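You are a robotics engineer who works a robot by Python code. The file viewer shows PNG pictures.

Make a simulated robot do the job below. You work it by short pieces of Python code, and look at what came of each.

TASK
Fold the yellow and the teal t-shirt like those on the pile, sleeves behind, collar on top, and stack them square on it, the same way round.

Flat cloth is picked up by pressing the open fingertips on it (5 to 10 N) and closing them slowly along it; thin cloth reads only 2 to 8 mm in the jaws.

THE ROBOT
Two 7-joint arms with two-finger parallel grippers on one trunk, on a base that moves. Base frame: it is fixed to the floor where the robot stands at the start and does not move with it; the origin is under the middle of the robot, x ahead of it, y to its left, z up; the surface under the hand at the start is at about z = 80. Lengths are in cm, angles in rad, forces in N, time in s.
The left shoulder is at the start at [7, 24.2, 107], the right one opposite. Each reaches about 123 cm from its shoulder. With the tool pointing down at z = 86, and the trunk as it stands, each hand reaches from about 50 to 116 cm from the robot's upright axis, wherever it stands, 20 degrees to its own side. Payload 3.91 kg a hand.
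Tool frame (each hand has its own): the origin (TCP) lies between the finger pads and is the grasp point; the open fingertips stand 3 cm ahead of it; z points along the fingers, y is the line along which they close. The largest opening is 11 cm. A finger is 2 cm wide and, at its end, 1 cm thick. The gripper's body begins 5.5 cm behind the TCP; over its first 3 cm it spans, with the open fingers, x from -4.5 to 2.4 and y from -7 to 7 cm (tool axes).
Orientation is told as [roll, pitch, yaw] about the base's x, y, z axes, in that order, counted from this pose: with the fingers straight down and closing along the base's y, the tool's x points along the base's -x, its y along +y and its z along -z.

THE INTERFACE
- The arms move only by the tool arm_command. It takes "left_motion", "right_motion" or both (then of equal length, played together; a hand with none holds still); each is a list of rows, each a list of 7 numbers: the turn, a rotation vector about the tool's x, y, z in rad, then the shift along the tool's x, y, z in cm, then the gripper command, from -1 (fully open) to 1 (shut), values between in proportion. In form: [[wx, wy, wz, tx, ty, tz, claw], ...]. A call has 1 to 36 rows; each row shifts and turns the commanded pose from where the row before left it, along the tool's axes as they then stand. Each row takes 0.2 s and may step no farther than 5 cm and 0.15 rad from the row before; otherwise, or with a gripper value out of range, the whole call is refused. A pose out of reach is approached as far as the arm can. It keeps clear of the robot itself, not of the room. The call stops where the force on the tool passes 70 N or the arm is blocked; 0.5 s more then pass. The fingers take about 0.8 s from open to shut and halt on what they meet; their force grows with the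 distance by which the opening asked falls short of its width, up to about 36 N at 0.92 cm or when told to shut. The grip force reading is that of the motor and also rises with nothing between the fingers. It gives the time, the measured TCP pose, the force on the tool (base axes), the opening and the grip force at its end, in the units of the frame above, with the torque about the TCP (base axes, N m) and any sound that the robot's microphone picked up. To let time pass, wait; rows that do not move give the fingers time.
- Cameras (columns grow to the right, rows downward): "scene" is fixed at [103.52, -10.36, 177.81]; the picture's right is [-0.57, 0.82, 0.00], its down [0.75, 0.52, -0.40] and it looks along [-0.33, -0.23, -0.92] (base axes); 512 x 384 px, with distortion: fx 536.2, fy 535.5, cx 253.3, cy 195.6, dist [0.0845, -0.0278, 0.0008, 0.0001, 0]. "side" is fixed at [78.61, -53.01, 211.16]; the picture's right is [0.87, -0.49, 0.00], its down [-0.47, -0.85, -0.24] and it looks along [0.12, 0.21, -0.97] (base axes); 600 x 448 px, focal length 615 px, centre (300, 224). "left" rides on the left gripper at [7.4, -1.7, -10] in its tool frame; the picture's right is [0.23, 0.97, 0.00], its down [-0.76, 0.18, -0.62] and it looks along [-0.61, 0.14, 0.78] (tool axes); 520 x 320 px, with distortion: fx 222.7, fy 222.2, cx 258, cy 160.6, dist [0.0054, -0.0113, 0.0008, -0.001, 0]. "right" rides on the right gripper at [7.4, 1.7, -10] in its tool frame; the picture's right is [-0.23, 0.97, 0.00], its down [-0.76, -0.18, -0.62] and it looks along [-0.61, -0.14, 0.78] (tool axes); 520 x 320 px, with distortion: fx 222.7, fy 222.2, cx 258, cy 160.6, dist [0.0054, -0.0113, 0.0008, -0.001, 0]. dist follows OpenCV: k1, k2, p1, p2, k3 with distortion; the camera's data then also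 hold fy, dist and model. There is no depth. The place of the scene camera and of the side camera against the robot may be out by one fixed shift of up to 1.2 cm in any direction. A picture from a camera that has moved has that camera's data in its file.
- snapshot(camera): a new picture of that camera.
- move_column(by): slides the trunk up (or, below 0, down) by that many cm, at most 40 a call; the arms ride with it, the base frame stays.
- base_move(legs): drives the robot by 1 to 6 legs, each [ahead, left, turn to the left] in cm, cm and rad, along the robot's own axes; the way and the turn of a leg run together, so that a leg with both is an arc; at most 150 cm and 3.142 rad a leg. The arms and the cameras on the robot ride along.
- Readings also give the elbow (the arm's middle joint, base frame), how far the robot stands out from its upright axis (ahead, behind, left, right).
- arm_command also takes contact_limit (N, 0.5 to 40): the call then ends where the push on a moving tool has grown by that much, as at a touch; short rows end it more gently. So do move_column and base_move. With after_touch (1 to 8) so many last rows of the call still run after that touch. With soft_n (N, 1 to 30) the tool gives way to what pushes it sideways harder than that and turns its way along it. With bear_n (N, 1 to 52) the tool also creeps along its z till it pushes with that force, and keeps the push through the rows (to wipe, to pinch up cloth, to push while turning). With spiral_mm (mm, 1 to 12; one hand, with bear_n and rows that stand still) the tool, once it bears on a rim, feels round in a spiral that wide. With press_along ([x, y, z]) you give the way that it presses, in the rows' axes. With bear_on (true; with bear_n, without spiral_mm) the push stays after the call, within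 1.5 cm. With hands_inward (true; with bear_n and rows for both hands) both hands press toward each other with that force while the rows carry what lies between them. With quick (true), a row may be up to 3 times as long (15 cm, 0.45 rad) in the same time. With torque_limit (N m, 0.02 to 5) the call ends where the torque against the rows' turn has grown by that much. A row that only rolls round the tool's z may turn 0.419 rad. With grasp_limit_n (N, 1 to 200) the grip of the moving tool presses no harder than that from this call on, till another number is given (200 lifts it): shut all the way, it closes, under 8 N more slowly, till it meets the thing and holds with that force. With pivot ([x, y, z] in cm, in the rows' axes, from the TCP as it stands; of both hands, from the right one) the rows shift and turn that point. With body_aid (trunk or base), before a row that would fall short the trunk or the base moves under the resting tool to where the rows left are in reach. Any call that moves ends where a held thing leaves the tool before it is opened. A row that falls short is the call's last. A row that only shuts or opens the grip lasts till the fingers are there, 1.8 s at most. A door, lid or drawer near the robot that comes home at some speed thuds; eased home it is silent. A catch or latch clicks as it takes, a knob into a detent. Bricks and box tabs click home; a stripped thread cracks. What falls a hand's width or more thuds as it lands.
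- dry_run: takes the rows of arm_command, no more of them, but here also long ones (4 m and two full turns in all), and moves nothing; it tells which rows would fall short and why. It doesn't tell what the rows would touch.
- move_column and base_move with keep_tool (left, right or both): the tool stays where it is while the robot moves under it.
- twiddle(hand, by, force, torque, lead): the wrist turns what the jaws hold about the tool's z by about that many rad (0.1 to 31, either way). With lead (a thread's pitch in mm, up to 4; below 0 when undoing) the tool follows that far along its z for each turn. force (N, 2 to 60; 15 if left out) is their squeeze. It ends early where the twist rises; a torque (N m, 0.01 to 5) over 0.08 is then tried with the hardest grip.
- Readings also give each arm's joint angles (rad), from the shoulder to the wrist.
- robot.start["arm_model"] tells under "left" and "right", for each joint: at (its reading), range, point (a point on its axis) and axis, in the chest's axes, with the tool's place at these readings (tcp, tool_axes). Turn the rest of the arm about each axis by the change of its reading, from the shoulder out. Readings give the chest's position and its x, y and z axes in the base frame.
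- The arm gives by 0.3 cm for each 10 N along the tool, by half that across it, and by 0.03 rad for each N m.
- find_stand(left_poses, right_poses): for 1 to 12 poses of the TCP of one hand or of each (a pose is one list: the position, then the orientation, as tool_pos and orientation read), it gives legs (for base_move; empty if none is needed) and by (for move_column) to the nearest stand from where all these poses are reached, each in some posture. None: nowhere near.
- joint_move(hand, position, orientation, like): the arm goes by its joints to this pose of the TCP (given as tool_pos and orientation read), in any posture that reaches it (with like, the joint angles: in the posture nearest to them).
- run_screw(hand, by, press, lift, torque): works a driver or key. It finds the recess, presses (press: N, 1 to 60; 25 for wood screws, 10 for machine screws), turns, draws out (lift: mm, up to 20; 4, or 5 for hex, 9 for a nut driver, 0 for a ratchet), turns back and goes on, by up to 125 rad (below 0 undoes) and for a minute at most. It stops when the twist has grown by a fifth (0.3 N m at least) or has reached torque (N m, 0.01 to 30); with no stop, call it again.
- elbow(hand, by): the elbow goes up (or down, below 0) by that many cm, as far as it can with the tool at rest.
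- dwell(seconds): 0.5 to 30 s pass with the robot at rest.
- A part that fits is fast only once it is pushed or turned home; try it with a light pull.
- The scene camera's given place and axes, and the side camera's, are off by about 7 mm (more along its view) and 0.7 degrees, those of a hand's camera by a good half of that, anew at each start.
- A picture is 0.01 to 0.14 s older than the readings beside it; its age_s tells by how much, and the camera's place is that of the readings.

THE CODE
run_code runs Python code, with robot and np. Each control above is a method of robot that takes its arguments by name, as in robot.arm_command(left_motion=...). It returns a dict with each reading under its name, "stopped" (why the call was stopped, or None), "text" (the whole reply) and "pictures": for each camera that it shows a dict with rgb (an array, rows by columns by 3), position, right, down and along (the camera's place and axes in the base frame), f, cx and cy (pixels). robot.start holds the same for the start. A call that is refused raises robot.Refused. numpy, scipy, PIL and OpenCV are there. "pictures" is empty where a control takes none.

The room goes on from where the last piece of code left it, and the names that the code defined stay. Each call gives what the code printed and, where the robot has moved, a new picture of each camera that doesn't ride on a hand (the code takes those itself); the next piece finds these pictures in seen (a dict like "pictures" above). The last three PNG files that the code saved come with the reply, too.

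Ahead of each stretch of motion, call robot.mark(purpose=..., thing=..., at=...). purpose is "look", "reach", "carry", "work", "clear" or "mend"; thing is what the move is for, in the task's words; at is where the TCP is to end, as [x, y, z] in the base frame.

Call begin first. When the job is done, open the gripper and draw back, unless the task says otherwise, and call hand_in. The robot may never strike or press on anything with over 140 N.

Request:
begin()

```text
The code runs in /workdir/runs/start0.
t: 0.0
left_tool_pos: [85.91, 19.56, 110.86]
left_orientation: [0.0, 0.002, 0.002]
left_wrist_force: [0.0, 0.0, 0.0]
left_wrist_torque: [0.0, 0.0, 0.0]
left_finger_gap: 11.0
left_finger_force: 0.2
left_joint angles: [1.951, 0.651, -1.696, 1.499, 1.857, -1.695, 0.848]
left_elbow: [49.2, 54.1, 123.4]
right_tool_pos: [69.7, -54.79, 111.7]
right_orientation: [0.0, 0.0, 0.0]
right_wrist_force: [0.0, 0.0, 0.0]
right_wrist_torque: [0.0, 0.0, 0.0]
right_finger_gap: 11.0
right_finger_force: 0.1
right_joint angles: [1.676, -0.347, 1.23, 1.74, -1.731, -1.922, -1.438]
right_elbow: [58.6, -9.2, 113.7]
trunk travel left (down, up): [-51.5, 42.5]
robot x, y, heading: [0.26, 0.26, 0.002]
stands out: [92.0, 27.0, 63.0, 62.0]
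chest position: [1.18, 0.14, 106.92]
chest axes: [[0.9999, 0.0001, -0.011], [-0.0001, 1.0, -0.0013], [0.011, 0.0013, 0.9999]]
at 0 s; pictures: scene, side
```

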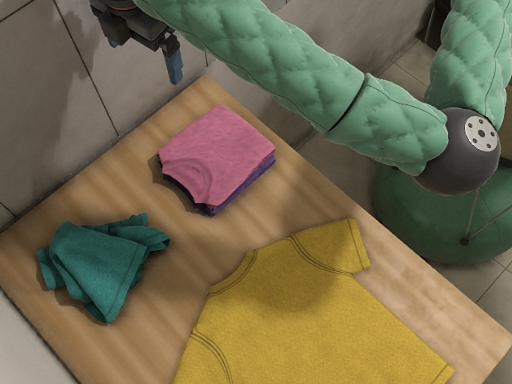

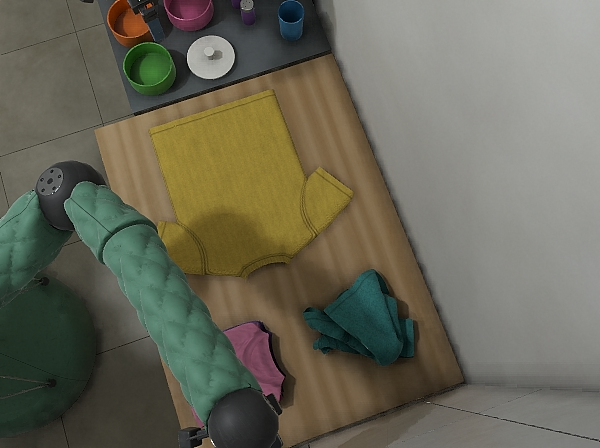

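```python
import numpy as np, cv2, json
from PIL import Image
print(robot.start.keys())
for k,v in robot.start.items():
    if k not in('pictures','text'): print(k, v)
P=robot.start['pictures']
for k,v in P.items():
    print(k,{a:b for a,b in v.items() if a!='rgb'})
def save(name,rgb,s=2):
    im=Image.fromarray(np.asarray(rgb).astype(np.uint8))
    im=im.resize((int(im.width*s),int(im.height*s)),Image.LANCZOS); im.save(name)
save('scene.png',P['scene']['rgb'],2.5); save('side.png',P['side']['rgb'],2.5)
L=robot.snapshot(camera='left'); R=robot.snapshot(camera='right')
print(L.keys()); print(L['text'])
l=L['pictures']['left']; r=R['pictures']['right']
save('hands.png',np.vstack([l['rgb'],r['rgb']]),2)
print({a:b for a,b in l.items() if a!='rgb'})
```

```text
dict_keys(['stopped', 'text', 't', 'left_tool_pos', 'left_orientation', 'left_wrist_force', 'left_wrist_torque', 'left_finger_gap', 'left_finger_force', 'left_joint angles', 'left_elbow', 'right_tool_pos', 'right_orientation', 'right_wrist_force', 'right_wrist_torque', 'right_finger_gap', 'right_finger_force', 'right_joint angles', 'right_elbow', 'trunk travel left (down, up)', 'robot x, y, heading', 'stands out', 'chest position', 'chest axes', 'pictures', 'arm_model'])
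stopped None
t 0.0
left_tool_pos [85.91, 19.56, 110.86]
left_orientation [0.0, 0.002, 0.002]
left_wrist_force [0.0, 0.0, 0.0]
left_wrist_torque [0.0, 0.0, 0.0]
left_finger_gap 11.0
left_finger_force 0.2
left_joint angles [1.951, 0.651, -1.696, 1.499, 1.857, -1.695, 0.848]
left_elbow [49.2, 54.1, 123.4]
right_tool_pos [69.7, -54.79, 111.7]
right_orientation [0.0, 0.0, 0.0]
right_wrist_force [0.0, 0.0, 0.0]
right_wrist_torque [0.0, 0.0, 0.0]
right_finger_gap 11.0
right_finger_force 0.1
right_joint angles [1.676, -0.347, 1.23, 1.74, -1.731, -1.922, -1.438]
right_elbow [58.6, -9.2, 113.7]
trunk travel left (down, up) [-51.5, 42.5]
robot x, y, heading [0.26, 0.26, 0.002]
stands out [92.0, 27.0, 63.0, 62.0]
chest position [1.18, 0.14, 106.92]
chest axes [[0.9999, 0.0001, -0.011], [-0.0001, 1.0, -0.0013], [0.011, 0.0013, 0.9999]]
arm_model {'left': {'at': [1.95198, 0.65048, -1.69576, 1.49871, 1.85633, -1.69454, 0.84823], 'range': [[-1.15192, 2.96706], [-0.40143, 2.56563], [-2.56563, 2.56563], [0.03491, 2.51327], [-2.86234, 2.86234], [-2.00713, 2.00713], [-3.00197, 3.00197]], 'point': [[5.82, 15.45, 0.16], [5.82, 24.11, 0.17], [17.75, 33.93, 5.12], [47.83, 53.9, 17.08], [60.84, 44.47, 20.34], [83.05, 19.21, 24.92], [83.16, 19.22, 19.42]], 'axis': [[0.0, -1.0, -0.0013], [-0.3822, -0.0012, 0.9241], [-0.7354, -0.6051, -0.3049], [0.3094, 0.1005, -0.9456], [-0.6542, 0.7442, -0.135], [-0.7493, -0.662, -0.0176], [-0.0209, -0.0029, 0.9998]], 'slides': [False, False, False, False, False, False, False], 'tcp': [83.44, 19.26, 5.93], 'tool_axes': [[-0.9998, -0.0008, -0.0209], [-0.0009, 1.0, 0.0029], [0.0209, 0.0029, -0.9998]]}, 'right': {'at': [1.67639, -0.34662, 1.23046, 1.74079, -1.73049, -1.92178, -1.4378], 'range': [[-1.15192, 2.96706], [-0.40143, 2.56563], [-2.56563, 2.56563], [0.03491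, 2.51327], [-2.86234, 2.86234], [-2.00713, 2.00713], [-3.00197, 3.00197]], 'point': [[5.82, -15.73, 0.12], [5.82, -24.39, 0.11], [20.97, -18.88, 1.89], [57.37, -9.31, 7.42], [62.84, -23.51, 13.54], [66.81, -55.14, 25.21], [66.93, -55.12, 19.71]], 'axis': [[0.0, -1.0, -0.0013], [0.1164, 0.0013, -0.9932], [0.9341, 0.3397, 0.1099], [0.2223, -0.3127, -0.9234], [0.1172, -0.9317, 0.3438], [-0.9909, -0.1325, -0.0214], [0.0213, 0.0028, -0.9998]], 'slides': [False, False, False, False, False, False, False], 'tcp': [67.22, -55.09, 6.21], 'tool_axes': [[-0.9998, 0.0001, -0.0213], [0.0001, 1.0, 0.0028], [0.0213, 0.0028, -0.9998]]}}
scene {'position': array([103.52, -10.36, 177.81]), 'right': array([-0.5692,  0.8222,  0.    ]), 'down': array([ 0.7544,  0.5223, -0.3976]), 'along': array([-0.3269, -0.2263, -0.9176]), 'f': 536.2, 'cx': 253.3, 'cy': 195.6, 'fy': 535.5, 'dist': array([ 0.0845, -0.0278,  0.0008,  0.0001,  0.    ]), 'model': 'radial', 'age_s': 0.025}
right {'position': array([ 62.34, -53.05, 121.68]), 'right': array([ 2.270e-01,  9.739e-01, -6.000e-04]), 'down': array([ 0.7625, -0.1773,  0.6222]), 'along': array([ 0.6058, -0.1417, -0.7829]), 'f': 222.7, 'cx': 258.0, 'cy': 160.6, 'fy': 222.2, 'dist': array([ 0.0054, -0.0113,  0.0008, -0.001 ,  0.    ]), 'model': 'radial', 'age_s': 0.024}
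left {'position': array([ 78.63,  17.79, 120.86]), 'right': array([-2.285e-01,  9.735e-01,  4.000e-04]), 'down': array([0.7625, 0.1786, 0.6219]), 'along': array([ 0.6054,  0.1424, -0.7831]), 'f': 222.7, 'cx': 258.0, 'cy': 160.6, 'fy': 222.2, 'dist': array([ 0.0054, -0.0113,  0.0008, -0.001 ,  0.    ]), 'model': 'radial', 'age_s': 0.036}
side {'position': array([ 78.61, -53.01, 211.16]), 'right': array([ 0.8735, -0.4869,  0.    ]), 'down': array([-0.4729, -0.8484, -0.238 ]), 'along': array([ 0.1159,  0.2079, -0.9713]), 'f': 615.4, 'cx': 300.0, 'cy': 224.0, 'age_s': 0.037}
dict_keys(['stopped', 'text', 'taken', 'pictures'])
taken
{'position': array([ 78.63,  17.79, 120.86]), 'right': array([-2.285e-01,  9.735e-01,  4.000e-04]), 'down': array([0.7625, 0.1786, 0.6219]), 'along': array([ 0.6054,  0.1424, -0.7831]), 'f': 222.7, 'cx': 258.0, 'cy': 160.6, 'fy': 222.2, 'dist': array([ 0.0054, -0.0113,  0.0008, -0.001 ,  0.    ]), 'model': 'radial', 'age_s': 0.036}
at 0 s; pictures: scene.png, side.png, hands.png
```

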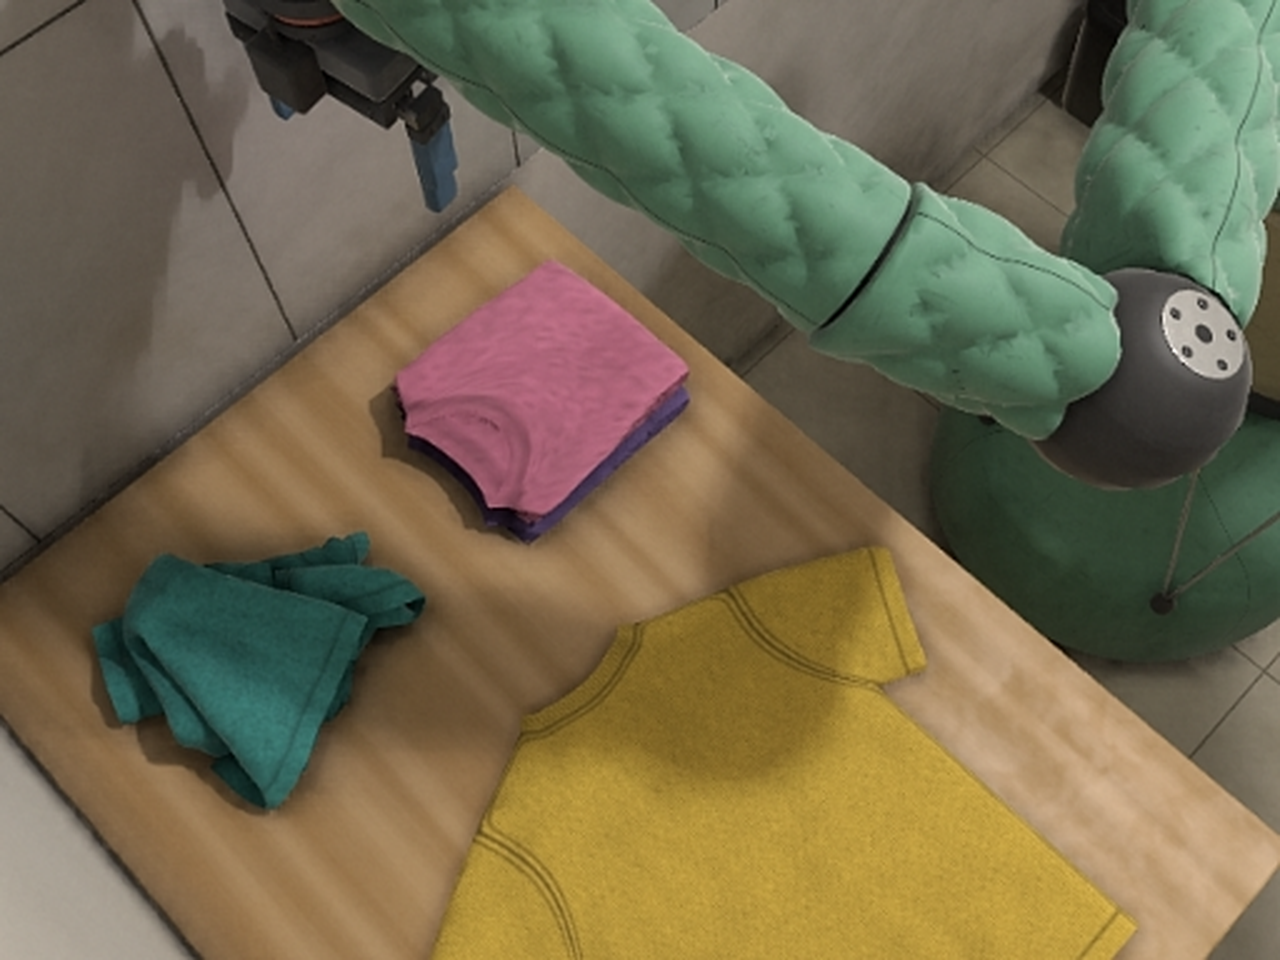

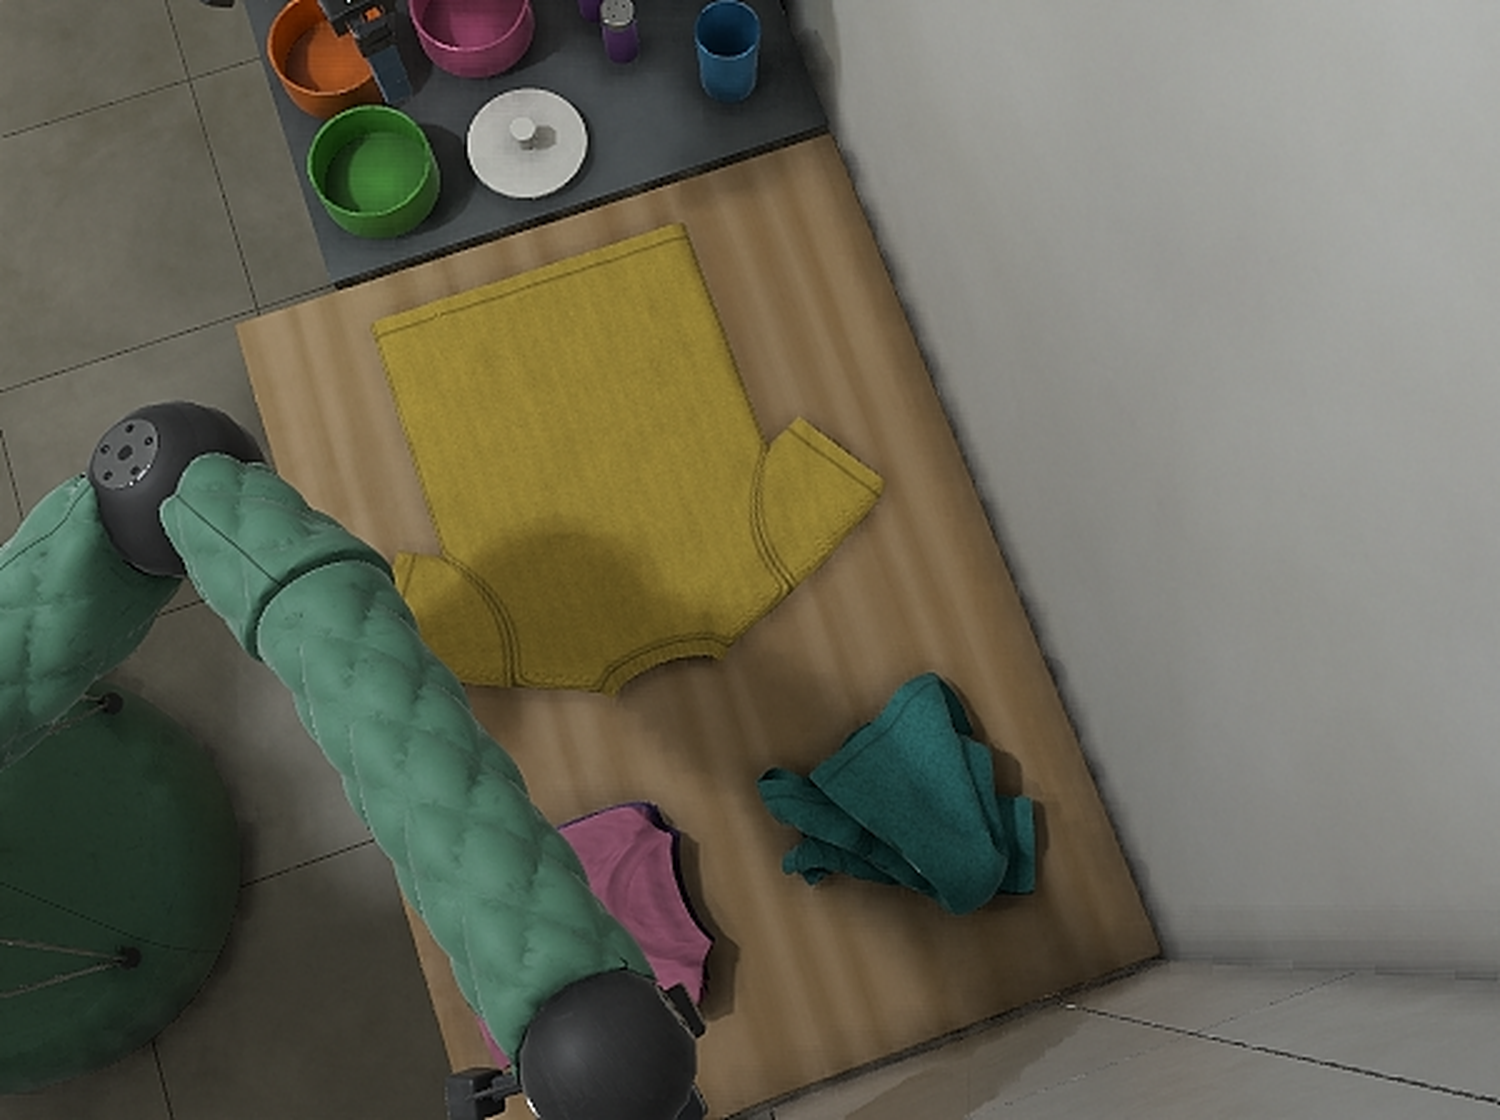

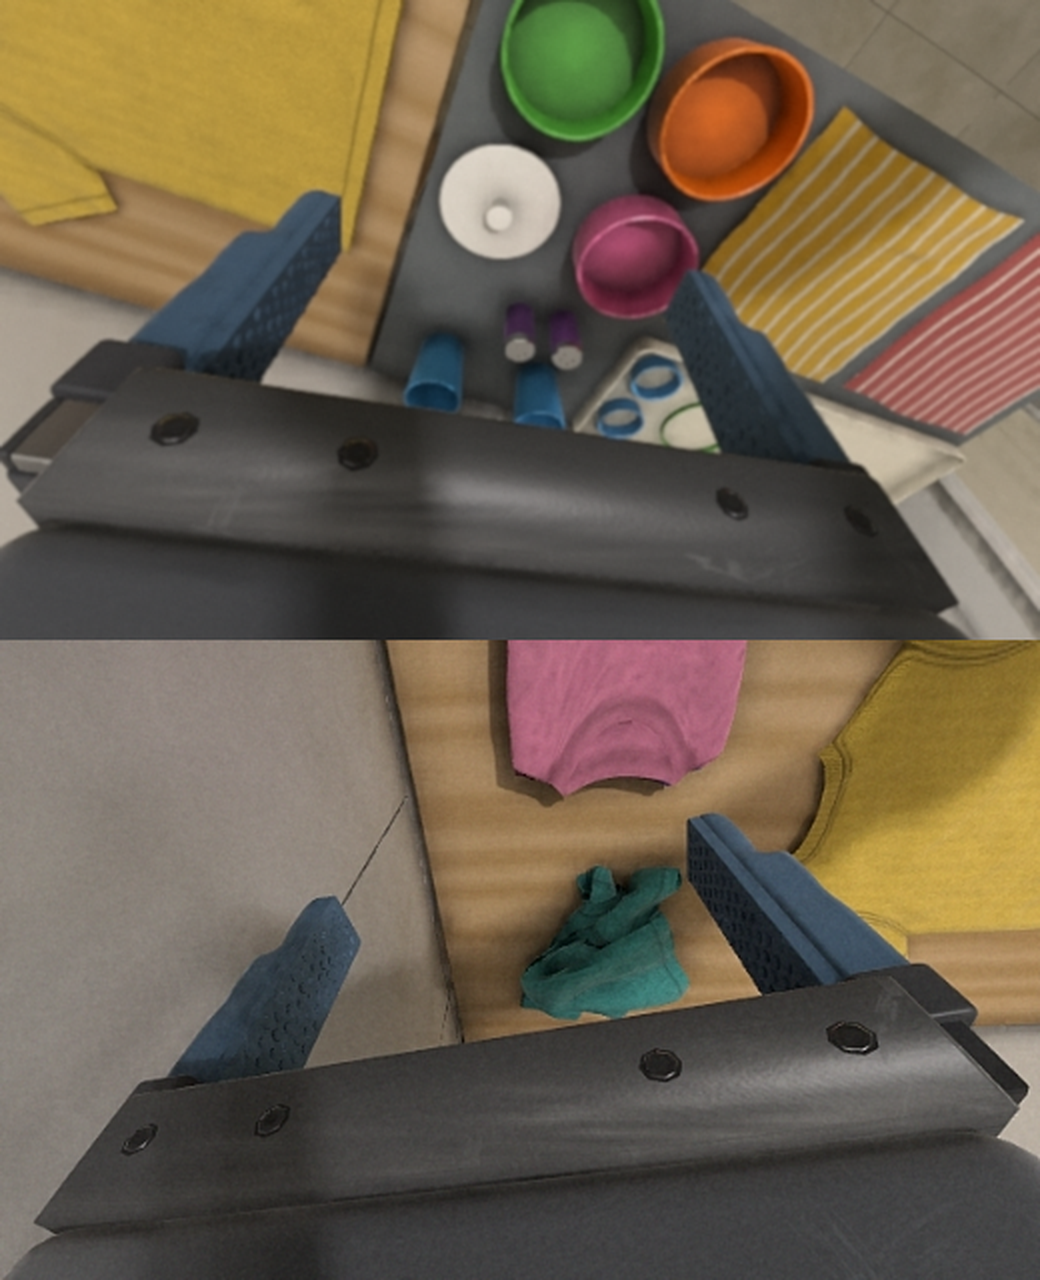

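```python
def proj(c,Pw):
    Pw=np.asarray(Pw,float); d=Pw-c['position']
    x=d@c['right']; y=d@c['down']; z=d@c['along']
    x=x/z; y=y/z
    if 'dist' in c:
        k1,k2,p1,p2,k3=c['dist']; r2=x*x+y*y
        rad=1+k1*r2+k2*r2*r2+k3*r2**3
        x,y=x*rad+2*p1*x*y+p2*(r2+2*x*x), y*rad+p1*(r2+2*y*y)+2*p2*x*y
    return np.stack([c['f']*x+c['cx'], c.get('fy',c['f'])*y+c['cy']],-1), z
def ray(c,uv):
    uv=np.asarray(uv,float)
    K=np.array([[c['f'],0,c['cx']],[0,c.get('fy',c['f']),c['cy']],[0,0,1]])
    n=cv2.undistortPoints(uv.reshape(-1,1,2),K,np.asarray(c.get('dist',np.zeros(5)),float)).reshape(-1,2)
    d=n[:,:1]*c['right']+n[:,1:]*c['down']+c['along']
    return d.reshape(uv.shape[:-1]+(3,))
def hit(c,uv,z=80.):
    d=ray(c,uv); t=(z-c['position'][2])/d[...,2]
    return c['position']+d*t[...,None]
def tri(obs):
    A=np.zeros((3,3));b=np.zeros(3)
    for c,uv in obs:
        d=ray(c,uv); d=d/np.linalg.norm(d); M=np.eye(3)-np.outer(d,d); A+=M; b+=M@c['position']
    p=np.linalg.solve(A,b)
    return p,[np.round(proj(c,p)[0]-uv,1) for c,uv in obs]
def ortho(c,xr=(30,140),yr=(-90,50),z=80.,s=8,grid=10):
    # picture: up = +x, left = +y
    xs=np.arange(xr[1],xr[0],-1/s); ys=np.arange(yr[1],yr[0],-1/s)
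    X,Y=np.meshgrid(xs,ys,indexing='ij')
    uv,zz=proj(c,np.stack([X,Y,np.full_like(X,z)],-1))
    uv[zz<=0]=-100
    im=cv2.remap(np.asarray(c['rgb']).astype(np.uint8),uv[...,0].astype(np.float32),uv[...,1].astype(np.float32),cv2.INTER_CUBIC)
    if grid:
        ov=im.copy()
        for x in range(int(np.ceil(xr[0]/grid))*grid,int(xr[1])+1,grid):
            r_=int(round((xr[1]-x)*s)); cv2.line(ov,(0,r_),(im.shape[1],r_),(255,255,255),1)
        for y in range(int(np.ceil(yr[0]/grid))*grid,int(yr[1])+1,grid):
            c_=int(round((yr[1]-y)*s)); cv2.line(ov,(c_,0),(c_,im.shape[0]),(255,255,255),1)
        im=cv2.addWeighted(im,0.7,ov,0.3,0)
        for x in range(int(np.ceil(xr[0]/grid))*grid,int(xr[1])+1,grid):
            r_=int(round((xr[1]-x)*s)); cv2.putText(im,str(x),(2,r_-2),0,0.45,(255,255,255),1)
        for y in range(int(np.ceil(yr[0]/grid))*grid,int(yr[1])+1,grid):
            c_=int(round((yr[1]-y)*s)); cv2.putText(im,str(y),(c_+2,12),0,0.45,(255,255,255),1)
    return im
S0=dict(P); S0['left']=l; S0['right']=r
save('o1.png',ortho(P['side']),1); save('o2.png',ortho(P['scene']),1); save('o3.png',ortho(r),1)
```

```text
at 0 s; pictures: o1.png, o2.png, o3.png
```

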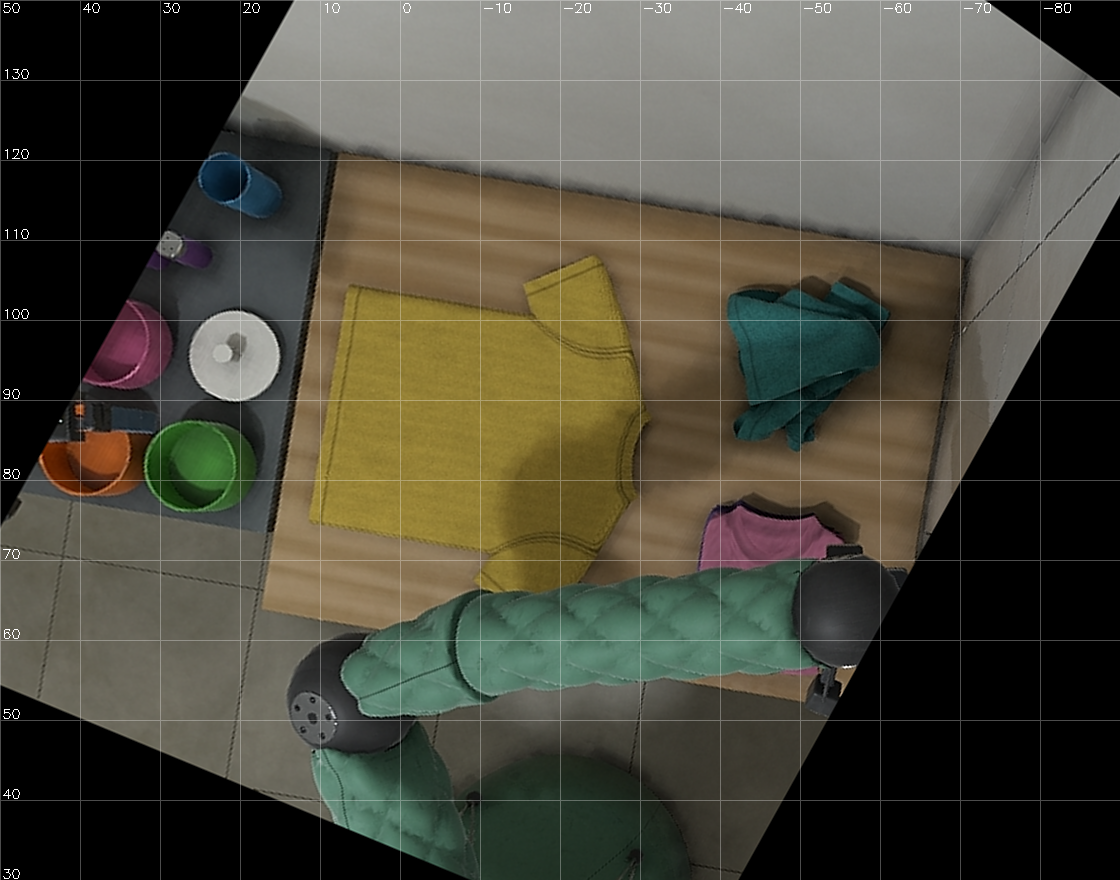

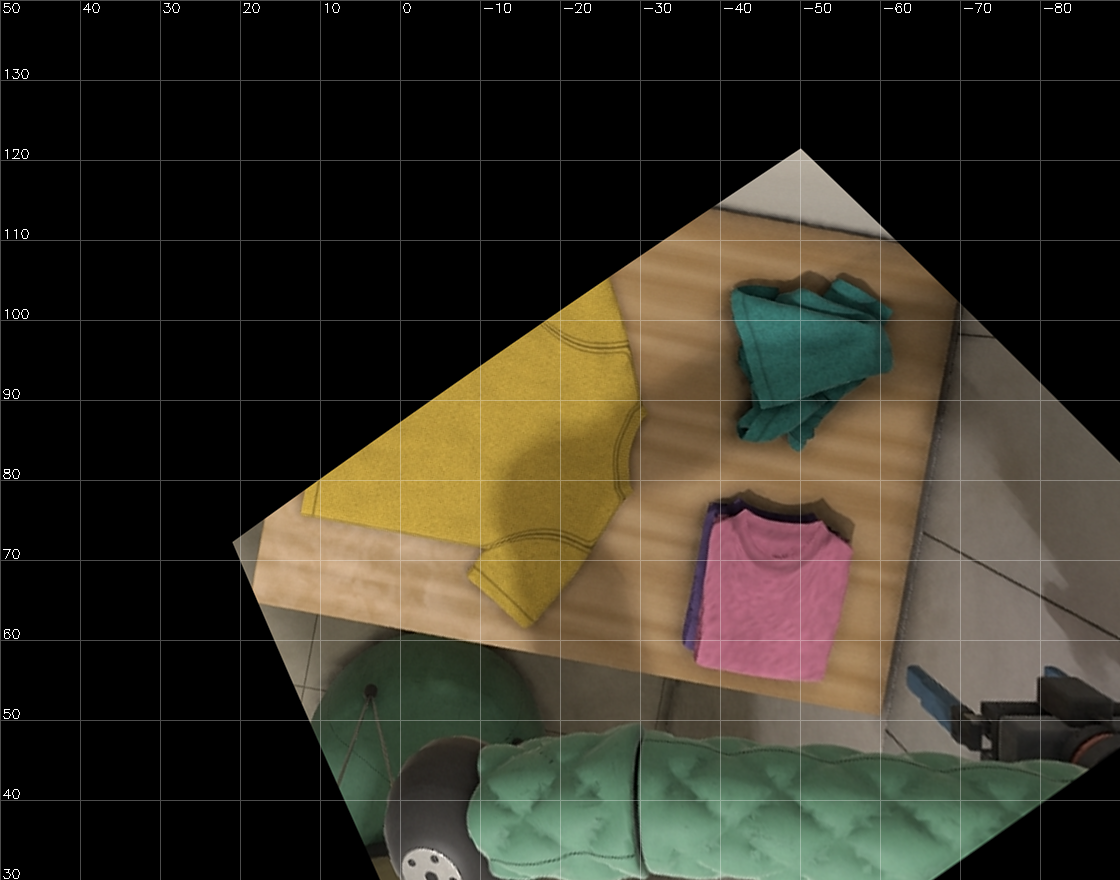

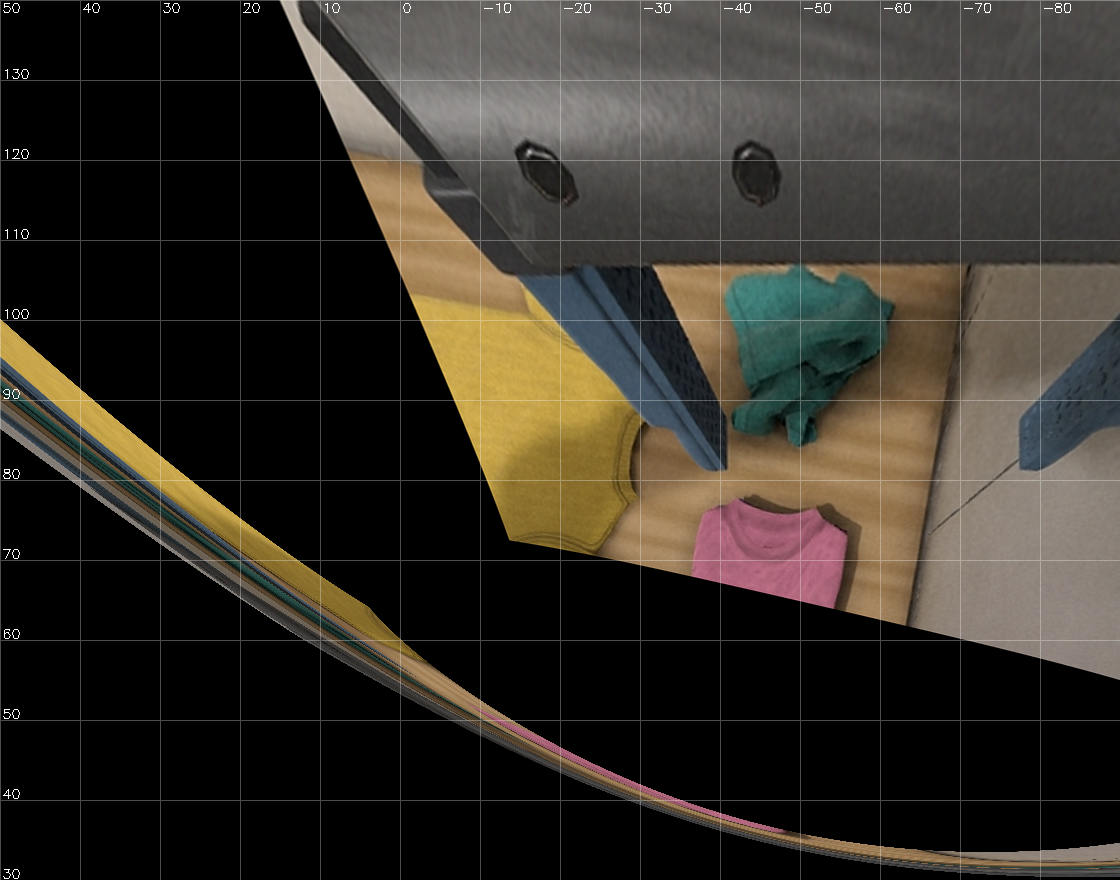

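```python
from scipy.spatial.transform import Rotation as Rot, Slerp
R0=np.diag([-1.,1,-1])
def Rof(o): return Rot.from_euler('xyz',o).as_matrix()@R0
def oof(R): return Rot.from_matrix(R@R0.T).as_euler('xyz')
sc=S0['scene']; sd=S0['side']
for nm,c,pts in [('side',sd,[(236,323),(835,135),(1162,957),(447,1092)]),('scene',sc,[(513,187),(1279,860),(1200,958),(0,715),(0,585)])]:
    for p in pts: print(nm,p,np.round(hit(c,(np.array(p)+.5)/2.5-.5),1))
f=lambda p,s=2.5:(np.array(p,float)+.5)/s-.5
# pile corners, collar tips
print(tri([(sc,f((407,428))),(sd,f((714,942))),(r,f((566,796-640),2))]))
print(tri([(sc,f((489,506))),(sd,f((673,835))),(r,f((672,785-640),2))]))
print(tri([(sc,f((524,716))),(sd,f((723,657)))]))
print(tri([(sc,f((619,627))),(sd,f((616,696))),(r,f((821,753-640),2))]))
print(tri([(sc,f((1136,927))),(sd,f((373,327)))]))
d=robot.dry_run(right_motion=[[0,0,0,-5,35,10,-1]])
print(d)
print(robot.find_stand(right_poses=[[75,-20,83,0,0,0]],left_poses=[[75,8,83,0,0,0]]))
```

```text
side (236, 323) [64.1 17.4 80. ]
side (835, 135) [121.3   7.3  80. ]
side (1162, 957) [107.5 -70.9  80. ]
side (447, 1092) [ 51.2 -51.6  80. ]
scene (513, 187) [ 50.9 -59.7  80. ]
scene (1279, 860) [66.2 18.4 80. ]
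scene (1200, 958) [75.3 16.7 80. ]
scene (0, 715) [109.7 -62.3  80. ]
scene (0, 585) [102.5 -69.6  80. ]
(array([ 75.6460642 , -51.73463078,  82.60719671]), [array([-1.4,  0.4]), array([-1.1, -0. ]), array([ 0.2, -0.3])])
(array([ 76.98198226, -42.59211836,  81.89513925]), [array([-0.8,  0.1]), array([-0.2, -0.2]), array([ 0.3, -0.6])])
(array([ 88.09067025, -31.0443186 ,  78.73274711]), [array([ 0., -0.]), array([ 0., -0.])])
(array([ 78.31982922, -29.21011834,  79.06439098]), [array([-0. , -0.8]), array([-0.8, -1.5]), array([-2.1,  0.9])])
(array([74.65737324, 13.46255138, 75.10890789]), [array([-0.6,  0.1]), array([-0.4, -0.2])])
{'stopped': None, 'text': "right hand would fall short: row 1 (row 1: the arm would meet the robot's body; short by 33.3 cm and 0.0 rad; another posture of the arm reaches the last pose; with body_aid the robot looks for a place from which the rows are in reach)", 'right hand would fall short': "row 1 (row 1: the arm would meet the robot's body; short by 33.3 cm and 0.0 rad; another posture of the arm reaches the last pose; with body_aid the robot looks for a place from which the rows are in reach)", 'pictures': {}}
{'stopped': None, 'text': 'legs: []\nby: 0.0', 'legs': [], 'by': 0.0, 'pictures': {}}
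at 0 s; pictures: scene, side
```

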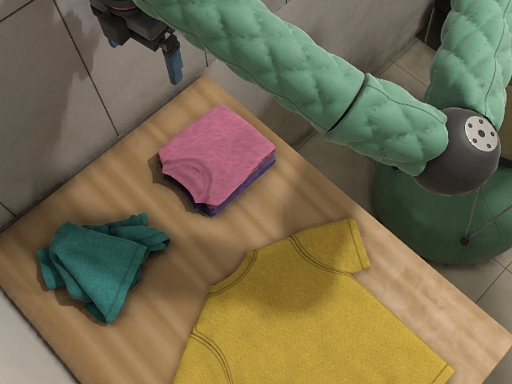

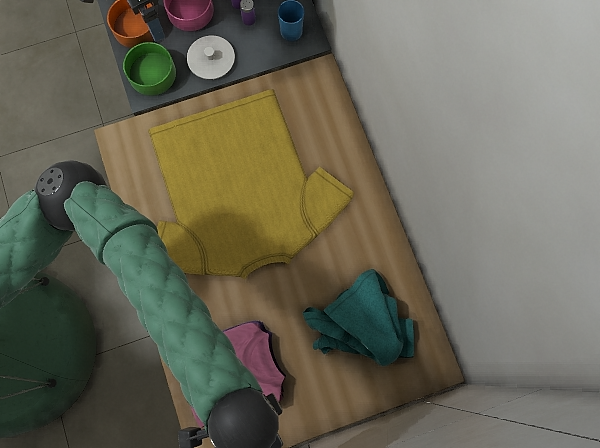

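```python
from scipy.optimize import least_squares
AM=robot.start['arm_model']
def fk(hand,q,chest=None):
    m=AM[hand]; pts=np.array(m['point'],float); ax=np.array(m['axis'],float); dq=np.array(q)-np.array(m['at'])
    R=np.eye(3); t=np.zeros(3); out=[]
    for i in range(7):
        out.append(R@pts[i]+t)
        Ri=Rot.from_rotvec(ax[i]/np.linalg.norm(ax[i])*dq[i]).as_matrix()
        t=R@(pts[i]-Ri@pts[i])+t; R=R@Ri
    tcp=R@np.array(m['tcp'])+t; Rt=R@np.array(m['tool_axes']).T
    out=np.array(out)
    if chest is not None:
        cp,cR=chest; out=out@cR.T+cp; tcp=cR@tcp+cp; Rt=cR@Rt
    return tcp,Rt,out
def chest_of(rd): return np.array(rd['chest position']),np.array(rd['chest axes']).T
ch0=chest_of(robot.start)
for h in('left','right'):
    t,R,o=fk(h,robot.start[h+'_joint angles'],ch0); print(h,t.round(2),oof(R).round(3)); print(o.round(1))
    t,R,o=fk(h,np.zeros(7)); print('zero',t.round(1),R.round(2)); print(o.round(1))
```

```text
left [ 84.66  19.45 111.82] [ 0.002 -0.008  0.001]
[[  7.   15.6 107. ]
 [  7.   24.3 107. ]
 [ 19.   34.1 111.8]
 [ 49.2  54.1 123.4]
 [ 62.2  44.7 126.5]
 [ 84.5  19.4 130.8]
 [ 84.6  19.4 125.3]]
zero [   7.2   24.3 -122.8] [[-1.    0.    0.01]
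 [ 0.    1.    0.  ]
 [-0.01  0.   -1.  ]]
[[   5.8   15.4    0.2]
 [   5.8   24.1    0.2]
 [   6.    24.1  -16.1]
 [  10.1   24.2  -53.9]
 [   6.6   24.2  -69.9]
 [   7.    24.2 -103.8]
 [   7.    24.2 -109.3]]
right [ 68.5  -54.9  112.47] [ 0.001 -0.009  0.001]
[[  7.  -15.6 107. ]
 [  7.  -24.2 107. ]
 [ 22.2 -18.7 108.6]
 [ 58.6  -9.1 113.7]
 [ 64.2 -23.3 119.8]
 [ 68.3 -54.9 131.5]
 [ 68.4 -54.9 126. ]]
zero [   7.2  -24.2 -122.9] [[-1.    0.    0.01]
 [-0.    1.    0.  ]
 [-0.01  0.   -1.  ]]
[[ 5.800e+00 -1.570e+01  1.000e-01]
 [ 5.800e+00 -2.440e+01  1.000e-01]
 [ 6.000e+00 -2.440e+01 -1.610e+01]
 [ 1.010e+01 -2.430e+01 -5.390e+01]
 [ 6.600e+00 -2.430e+01 -6.990e+01]
 [ 7.000e+00 -2.430e+01 -1.039e+02]
 [ 7.000e+00 -2.420e+01 -1.094e+02]]
at 0 s; pictures: none, as the robot has not moved
```

```python
import time
TH=-0.18; O=np.array([51,-59.7,0.]); U=np.array([np.cos(TH),np.sin(TH),0]); V=np.array([-np.sin(TH),np.cos(TH),0]); Z=np.array([0,0,1.])
RT=np.stack([U,V,Z],1)
def W(u,v,z): return O+u*U+v*V+z*Z
def T(p): return (np.asarray(p,float)-O)@RT
for mv in [[0,0,0,0,5,0,-1],[0,0,0,0,10,0,-1],[0,0,0,-10,20,0,-1],[0,0,0,-20,35,10,-1],[0,0,0,-25,35,25,-1],[0,0,0,0,0,25,-1],[0,-0.8,0,0,20,0,-1],[0,0.8,0,0,20,0,-1]]:
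    print(mv,robot.dry_run(right_motion=[mv])['text'])
def swivel(hand,o):
    s,e,w=o[1],o[3],o[5]; a=(w-s)/np.linalg.norm(w-s); dn=-Z-(-Z@a)*a; dn/=np.linalg.norm(dn)
    out=np.cross(dn,a) ; out=out if hand=='right' else -out
    ev=e-s; return np.arctan2(ev@out,ev@dn)
def ik(hand,p,R,chest,sw,q0):
    rg=np.array(AM[hand]['range'])
    def res(q):
        t,Rt,o=fk(hand,q,chest); ds=(swivel(hand,o)-sw+np.pi)%(2*np.pi)-np.pi
        return np.r_[t-p,30*Rot.from_matrix(Rt@R.T).as_rotvec(),20*ds]
    s=least_squares(res,np.clip(q0,rg[:,0]+1e-3,rg[:,1]-1e-3),bounds=(rg[:,0],rg[:,1]),max_nfev=60)
    return s.x,np.linalg.norm(s.fun)
for h in('left','right'): print(h,swivel(h,fk(h,robot.start[h+'_joint angles'],ch0)[2]))
print(T([0,0,0]),T(robot.start['right_tool_pos']),T(robot.start['left_tool_pos']))
```

```text
[0, 0, 0, 0, 5, 0, -1] right hand would fall short: row 1 (row 1: the arm would meet the robot's body; short by 0.6 cm and 0.0 rad; another posture of the arm reaches the last pose; with body_aid the robot looks for a place from which the rows are in reach)
[0, 0, 0, 0, 10, 0, -1] right hand would fall short: row 1 (row 1: the arm would meet the robot's body; short by 5.6 cm and 0.0 rad; another posture of the arm reaches the last pose; with body_aid the robot looks for a place from which the rows are in reach)
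[0, 0, 0, -10, 20, 0, -1] right hand would fall short: row 1 (row 1: the arm would meet the robot's body; short by 16.4 cm and 0.0 rad; another posture of the arm reaches the last pose; with body_aid the robot looks for a place from which the rows are in reach)
[0, 0, 0, -20, 35, 10, -1] right hand would fall short: row 1 (row 1: the arm would meet the robot's body; short by 35.2 cm and 0.0 rad; another posture of the arm reaches the last pose; with body_aid the robot looks for a place from which the rows are in reach)
[0, 0, 0, -25, 35, 25, -1] right hand would fall short: row 1 (row 1: the arm would meet the robot's body; short by 41.8 cm and 0.0 rad; another posture of the arm reaches the last pose; with body_aid the robot looks for a place from which the rows are in reach)
[0, 0, 0, 0, 0, 25, -1] every row is in reach
[0, -0.8, 0, 0, 20, 0, -1] right hand would fall short: row 1 (row 1: the arm would meet the robot's body; short by 17.8 cm and 0.716 rad; another posture of the arm reaches the last pose; with body_aid the robot looks for a place from which the rows are in reach)
[0, 0.8, 0, 0, 20, 0, -1] right hand would fall short: row 1 (row 1: the arm would meet the robot's body; short by 16.7 cm and 0.681 rad; another posture of the arm reaches the last pose; with body_aid the robot looks for a place from which the rows are in reach)
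left 1.6887634854277043
right -1.383617627682797
[-60.86409387  49.60496021   0.        ] [ 17.51884185   8.17852555 111.7       ] [ 20.15609933  84.2293735  110.86      ]
at 0 s; pictures: scene, side
```

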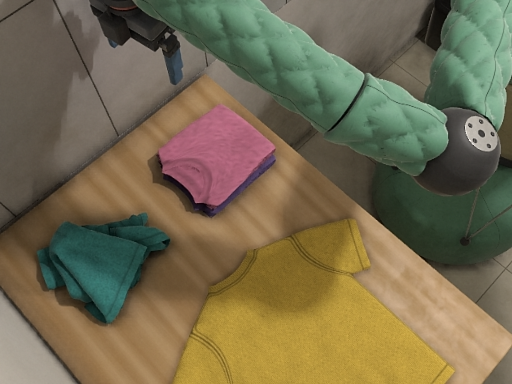

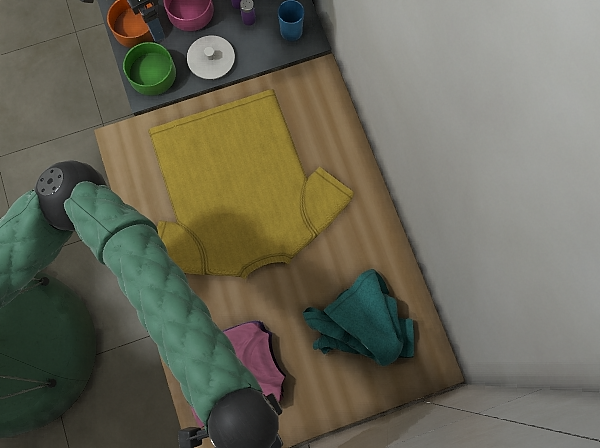

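```python
def chest_at(u,v,head,dz):
    Rz=Rot.from_euler('z',head).as_matrix(); p=W(u,v,0)
    return p+Rz@np.array([0.9,-0.1,106.9+dz]),Rz
def Rt(yaw=0,tu=0,tv=0):
    # yaw about vertical (table frame), then lean so that the fingers point toward +u by tu and toward +v by tv
    return Rot.from_rotvec(-V*tu+U*tv).as_matrix()@Rot.from_euler('z',TH+yaw).as_matrix()@R0
QO=np.array([1.95,0.65,-1.7,1.5,1.86,-1.7,0.85])
def scan(hand,p,R,chest,seeds=None):
    s=''
    for sw in np.arange(0,2.7,0.3):
        q0=QO.copy(); q0[2]=-sw; q0[4]=min(2.8,0.2+sw)
        q,e=ik(hand,p,R,chest,sw,q0)
        o=fk(hand,q,chest)[2]; el=T(o[3])
        if e>0.1: s+='   --   '
        else: s+=' %3.0f/%3.0f'%(el[1],el[2])
    return s
poses={'near sleeve':((7,47,83),Rt(np.pi/2)),'near end':((27,47,84),Rt(np.pi/2,-.7)),'far sleeve':((45,47,83),Rt(np.pi/2)),'far end':((25,47,84),Rt(np.pi/2,.7)),
'sh':((33,39,83),Rt(0)),'sh end':((33,72,84),Rt(0,0,-.7)),'pile':((22,10,88),Rt(-np.pi/2)),'pile+':((22,10,88),Rt(np.pi/2)),'pile near':((4,10,108),Rt(-np.pi/2)),'heap':((42,22,85),Rt(0))}
for st in [(-50,68,-0.3,20),(-48,72,-0.45,25)]:
    ch=chest_at(*st); print(st,'shoulder',T(ch[0]+ch[1]@np.array([5.8,-24.3,0])).round())
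    for k,(p,R) in poses.items(): print('%12s'%k,scan('right',W(*p),R,ch))
```

```text
(-50, 68, -0.3, 20) shoulder [-46.  43. 127.]
 near sleeve    --      --      --     11/ 89   5/ 99   2/110   4/122   9/133   --      --   
    near end    --      --      --      --      --     19/110  20/118  23/125  28/130   --   
  far sleeve    --     38/ 94  33/ 97  28/101  25/106  23/112  24/119  26/125  31/129   --   
     far end   44/ 75  32/ 77  21/ 81  13/ 89   7/ 98   5/109   6/120  11/130  19/138   --   
          sh    --     32/ 85  24/ 89  17/ 95  12/103  10/112  10/121  14/129  19/136   --   
      sh end    --      --      --      --      --     44/111  46/117  49/123  53/128   --   
        pile    --      --     11/ 89   3/ 96  -2/104  -5/114  -6/124  -3/133   --      --   
       pile+    --      --     11/ 89   3/ 96  -2/104  -5/114  -6/124  -3/133   --      --   
   pile near    --      --      --      --     -9/112 -11/124   --      --      --      --   
        heap   33/ 93  27/ 94  20/ 97  15/101  12/107  10/113  10/120  12/126  16/131   --   
(-48, 72, -0.45, 25) shoulder [-48.  47. 132.]
 near sleeve    --      --     23/ 85  14/ 93   8/102   5/113   6/124  11/134  19/142   --   
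    near end    --      --      --      --      --     24/113  24/119  27/125  31/130   --   
  far sleeve    --     41/100  37/102  33/106  30/110  29/115  29/120  31/125  35/129   --   
     far end   47/ 80  35/ 81  25/ 86  16/ 93  11/101   8/111   9/121  13/131  21/139   --   
          sh   44/ 89  35/ 90  27/ 94  21/ 99  16/106  14/114  14/122  17/130  22/136   --   
      sh end    --      --      --      --     47/107  47/113  48/119  51/124  56/129   --   
        pile    --     23/ 90  15/ 94   8/100   3/108  -0/117  -1/126   1/134   --      --   
       pile+    --     23/ 90  15/ 94   8/100   3/108  -0/117  -1/126   1/134   --      --   
   pile near    --      --      --      --     -4/114  -7/126  -7/139   --      --      --   
        heap   35/100  30/100  25/103  21/106  18/111  16/116  16/121  18/126  21/130   --
at 0 s; pictures: none, as the robot has not moved
```

```python
def elb(s,w,sw,hand):
    d=np.linalg.norm(w-s); a=(w-s)/d; L1,L2=54.2,50.1
    if d>101: return None
    x=(L1*L1-L2*L2+d*d)/(2*d); rr=np.sqrt(L1*L1-x*x)+2.5
    dn=-Z-(-Z@a)*a; dn/=np.linalg.norm(dn); out=np.cross(dn,a); out=out if hand=='right' else -out
    return s+a*x+rr*(np.cos(sw)*dn+np.sin(sw)*out)
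wr_r=[(7,47,102),(39,47,99),(45,47,102),(13,47,99),(33,39,102),(33,82,99),(23,10,107),(8,10,125),(42,22,104)]
wr_l=[(11,73,102),(34,73,99),(40,73,102),(17,73,99),(15,39,102),(23,28,107),(8,28,125)]
res=[]
for u in range(-60,-34,2):
  for v in range(60,100,2):
    for hd in np.arange(-0.9,0.1,0.1):
      for dz in (0,10,20):
        ch=chest_at(u,v,hd,dz); sr=T(ch[0]+ch[1]@np.array([5.8,-24.3,0])); sl=T(ch[0]+ch[1]@np.array([5.8,24.3,0]))
        if max(np.linalg.norm(np.array(w)-sl) for w in wr_l)>99: continue
        if max(np.linalg.norm(np.array(w)-sr) for w in wr_r)>99: continue
        if min(np.linalg.norm(np.array(w)-sl) for w in wr_l)<48: continue
        cl=min(elb(sr,np.array(w,float),sw,'right')[1] for w in wr_r for sw in (1.57,))
        res.append((round(cl,1),u,v,round(hd,2),dz))
res.sort(reverse=True); print(res[:25])
```

```text
[(np.float64(17.7), -36, 98, np.float64(-0.7), 0), (np.float64(15.9), -36, 96, np.float64(-0.7), 10), (np.float64(15.8), -36, 96, np.float64(-0.7), 0), (np.float64(15.4), -36, 96, np.float64(-0.6), 10), (np.float64(15.4), -38, 96, np.float64(-0.6), 10), (np.float64(15.3), -38, 96, np.float64(-0.6), 0), (np.float64(15.0), -36, 96, np.float64(-0.6), 0), (np.float64(14.3), -38, 94, np.float64(-0.7), 0), (np.float64(14.0), -36, 94, np.float64(-0.7), 0), (np.float64(13.9), -36, 94, np.float64(-0.7), 10), (np.float64(13.8), -40, 94, np.float64(-0.6), 0), (np.float64(13.5), -38, 94, np.float64(-0.6), 0), (np.float64(13.4), -36, 94, np.float64(-0.6), 10), (np.float64(13.4), -40, 94, np.float64(-0.6), 10), (np.float64(13.3), -36, 94, np.float64(-0.5), 10), (np.float64(13.3), -36, 94, np.float64(-0.6), 20), (np.float64(13.3), -38, 94, np.float64(-0.6), 10), (np.float64(13.2), -36, 94, np.float64(-0.6), 0), (np.float64(13.2), -38, 94, np.float64(-0.6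), 20), (np.float64(12.9), -38, 94, np.float64(-0.5), 0), (np.float64(12.7), -36, 94, np.float64(-0.5), 0), (np.float64(12.6), -38, 92, np.float64(-0.7), 0), (np.float64(12.1), -42, 92, np.float64(-0.6), 0), (np.float64(12.0), -40, 92, np.float64(-0.6), 0), (np.float64(11.8), -36, 92, np.float64(-0.7), 10)]
at 0 s; pictures: none, as the robot has not moved
```

```python
print('cup rim',tri([(sd,f((727,35))),(l,f((432,392),2))]))
def show(rd):
    print('t',rd.get('t'),'stopped',rd['stopped'])
    for h in('left','right'):
        if h+'_tool_pos' in rd:
            print(' ',h,'uvz',T(rd[h+'_tool_pos']).round(2),'ori',rd[h+'_orientation'],'F',rd[h+'_wrist_force'],'gap',rd[h+'_finger_gap'],'gF',rd[h+'_finger_force'],'elbow',T(rd[h+'_elbow']).round(0),'q',np.round(rd[h+'_joint angles'],2))
cur=dict(robot.start)
def upd(rd):
    cur.update({k:v for k,v in rd.items() if k!='pictures'}); show(rd); return rd
tgt=W(-44,68,0)[:2]-np.array([0.26,0.26]); a=-0.18
d=Rot.from_euler('z',-a/2).as_matrix()[:2,:2]@tgt
print(d)
robot.mark(purpose='reach',thing='yellow t-shirt',at=list(W(7,47,95)))
rd=upd(robot.base_move(legs=[[float(d[0]),float(d[1]),a]],keep_tool='left')); print(rd['text'])
```

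```text
cup rim (array([115.21768392,  17.01704884,  88.12031716]), [array([ 0.1, -0.8]), array([-0.4, -0.6])])
[18.21358058 16.52255372]
t 5.5 stopped None
  left uvz [ 19.43  84.65 110.92] ori [0.002, -0.002, 0.003] F [0.4, 0.2, -0.2] gap 11.0 gF 0.0 elbow [ -3. 129. 125.] q [ 2.04  0.82 -1.66  2.03  1.96 -1.66  1.39]
  right uvz [ 25.15  13.37 111.73] ori [0.0, 0.002, -0.176] F [0.1, 0.0, 0.1] gap 11.0 gF 0.1 elbow [ 14.  59. 114.] q [ 1.68 -0.35  1.23  1.74 -1.73 -1.92 -1.44]
t: 5.5
left_tool_pos: [85.27, 20.1, 110.92]
left_orientation: [0.002, -0.002, 0.003]
left_wrist_force: [0.4, 0.2, -0.2]
left_wrist_torque: [-0.02, 0.05, -0.01]
left_finger_gap: 11.0
left_finger_force: 0.0
left_joint angles: [2.044, 0.824, -1.658, 2.03, 1.962, -1.662, 1.386]
left_elbow: [71.4, 68.2, 124.6]
right_tool_pos: [78.14, -51.05, 111.73]
right_orientation: [0.0, 0.002, -0.176]
right_wrist_force: [0.1, 0.0, 0.1]
right_wrist_torque: [0.0, 0.01, 0.0]
right_finger_gap: 11.0
right_finger_force: 0.1
right_joint angles: [1.676, -0.346, 1.23, 1.738, -1.731, -1.922, -1.435]
right_elbow: [75.3, -4.2, 113.6]
trunk travel left (down, up): [-51.4, 42.6]
robot x, y, heading: [18.88, 14.92, -0.171]
stands out: [75.0, 27.0, 70.0, 62.0]
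chest position: [20.15, 15.02, 106.83]
chest axes: [[0.9846, -0.1743, -0.0096], [0.1743, 0.9847, -0.0015], [0.0097, -0.0002, 1.0]]
at 6 s; pictures: scene, side
```

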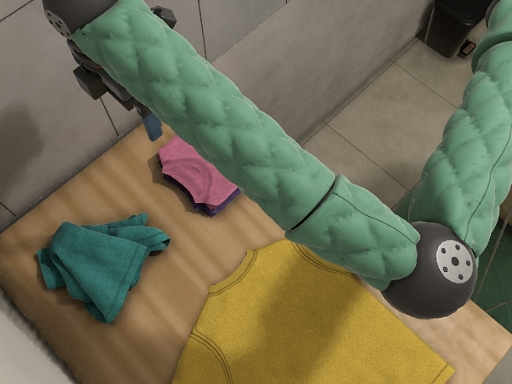

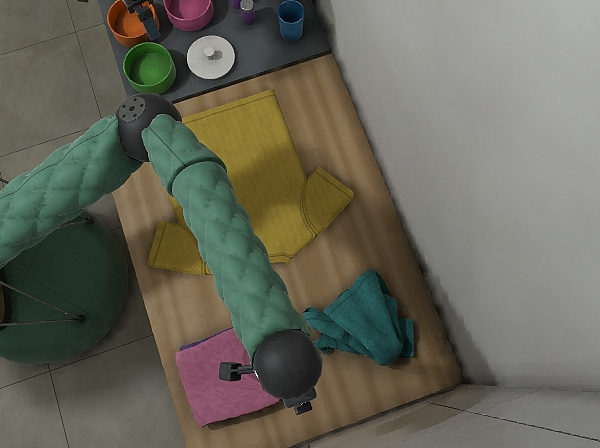

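```python
def snap(*names):
    return {n:robot.snapshot(camera=n)['pictures'][n] for n in names}
S1=snap('left','right','scene','side')
rd=upd(robot.move_column(by=38,keep_tool='both')); print(rd['chest position'],rd['trunk travel left (down, up)'])
save('a.png',S1['right']['rgb'],2.5)
```

```text
t 8.7 stopped None
  left uvz [ 19.46  84.65 110.8 ] ori [0.0, -0.002, 0.003] F [-0.1, 0.1, 0.3] gap 11.0 gF 0.1 elbow [ -1. 130. 134.] q [ 1.87  0.85 -1.78  2.13  1.73 -1.48  1.43]
  right uvz [ 25.22  13.43 111.62] ori [-0.002, 0.002, -0.176] F [-0.3, -0.4, -0.2] gap 11.0 gF 0.0 elbow [ 14.  61. 121.] q [ 1.5  -0.39  1.35  1.84 -1.55 -1.78 -1.44]
[20.36, 15.04, 123.77] [-68.5, 25.5]
at 9 s; pictures: scene, side, a.png
```

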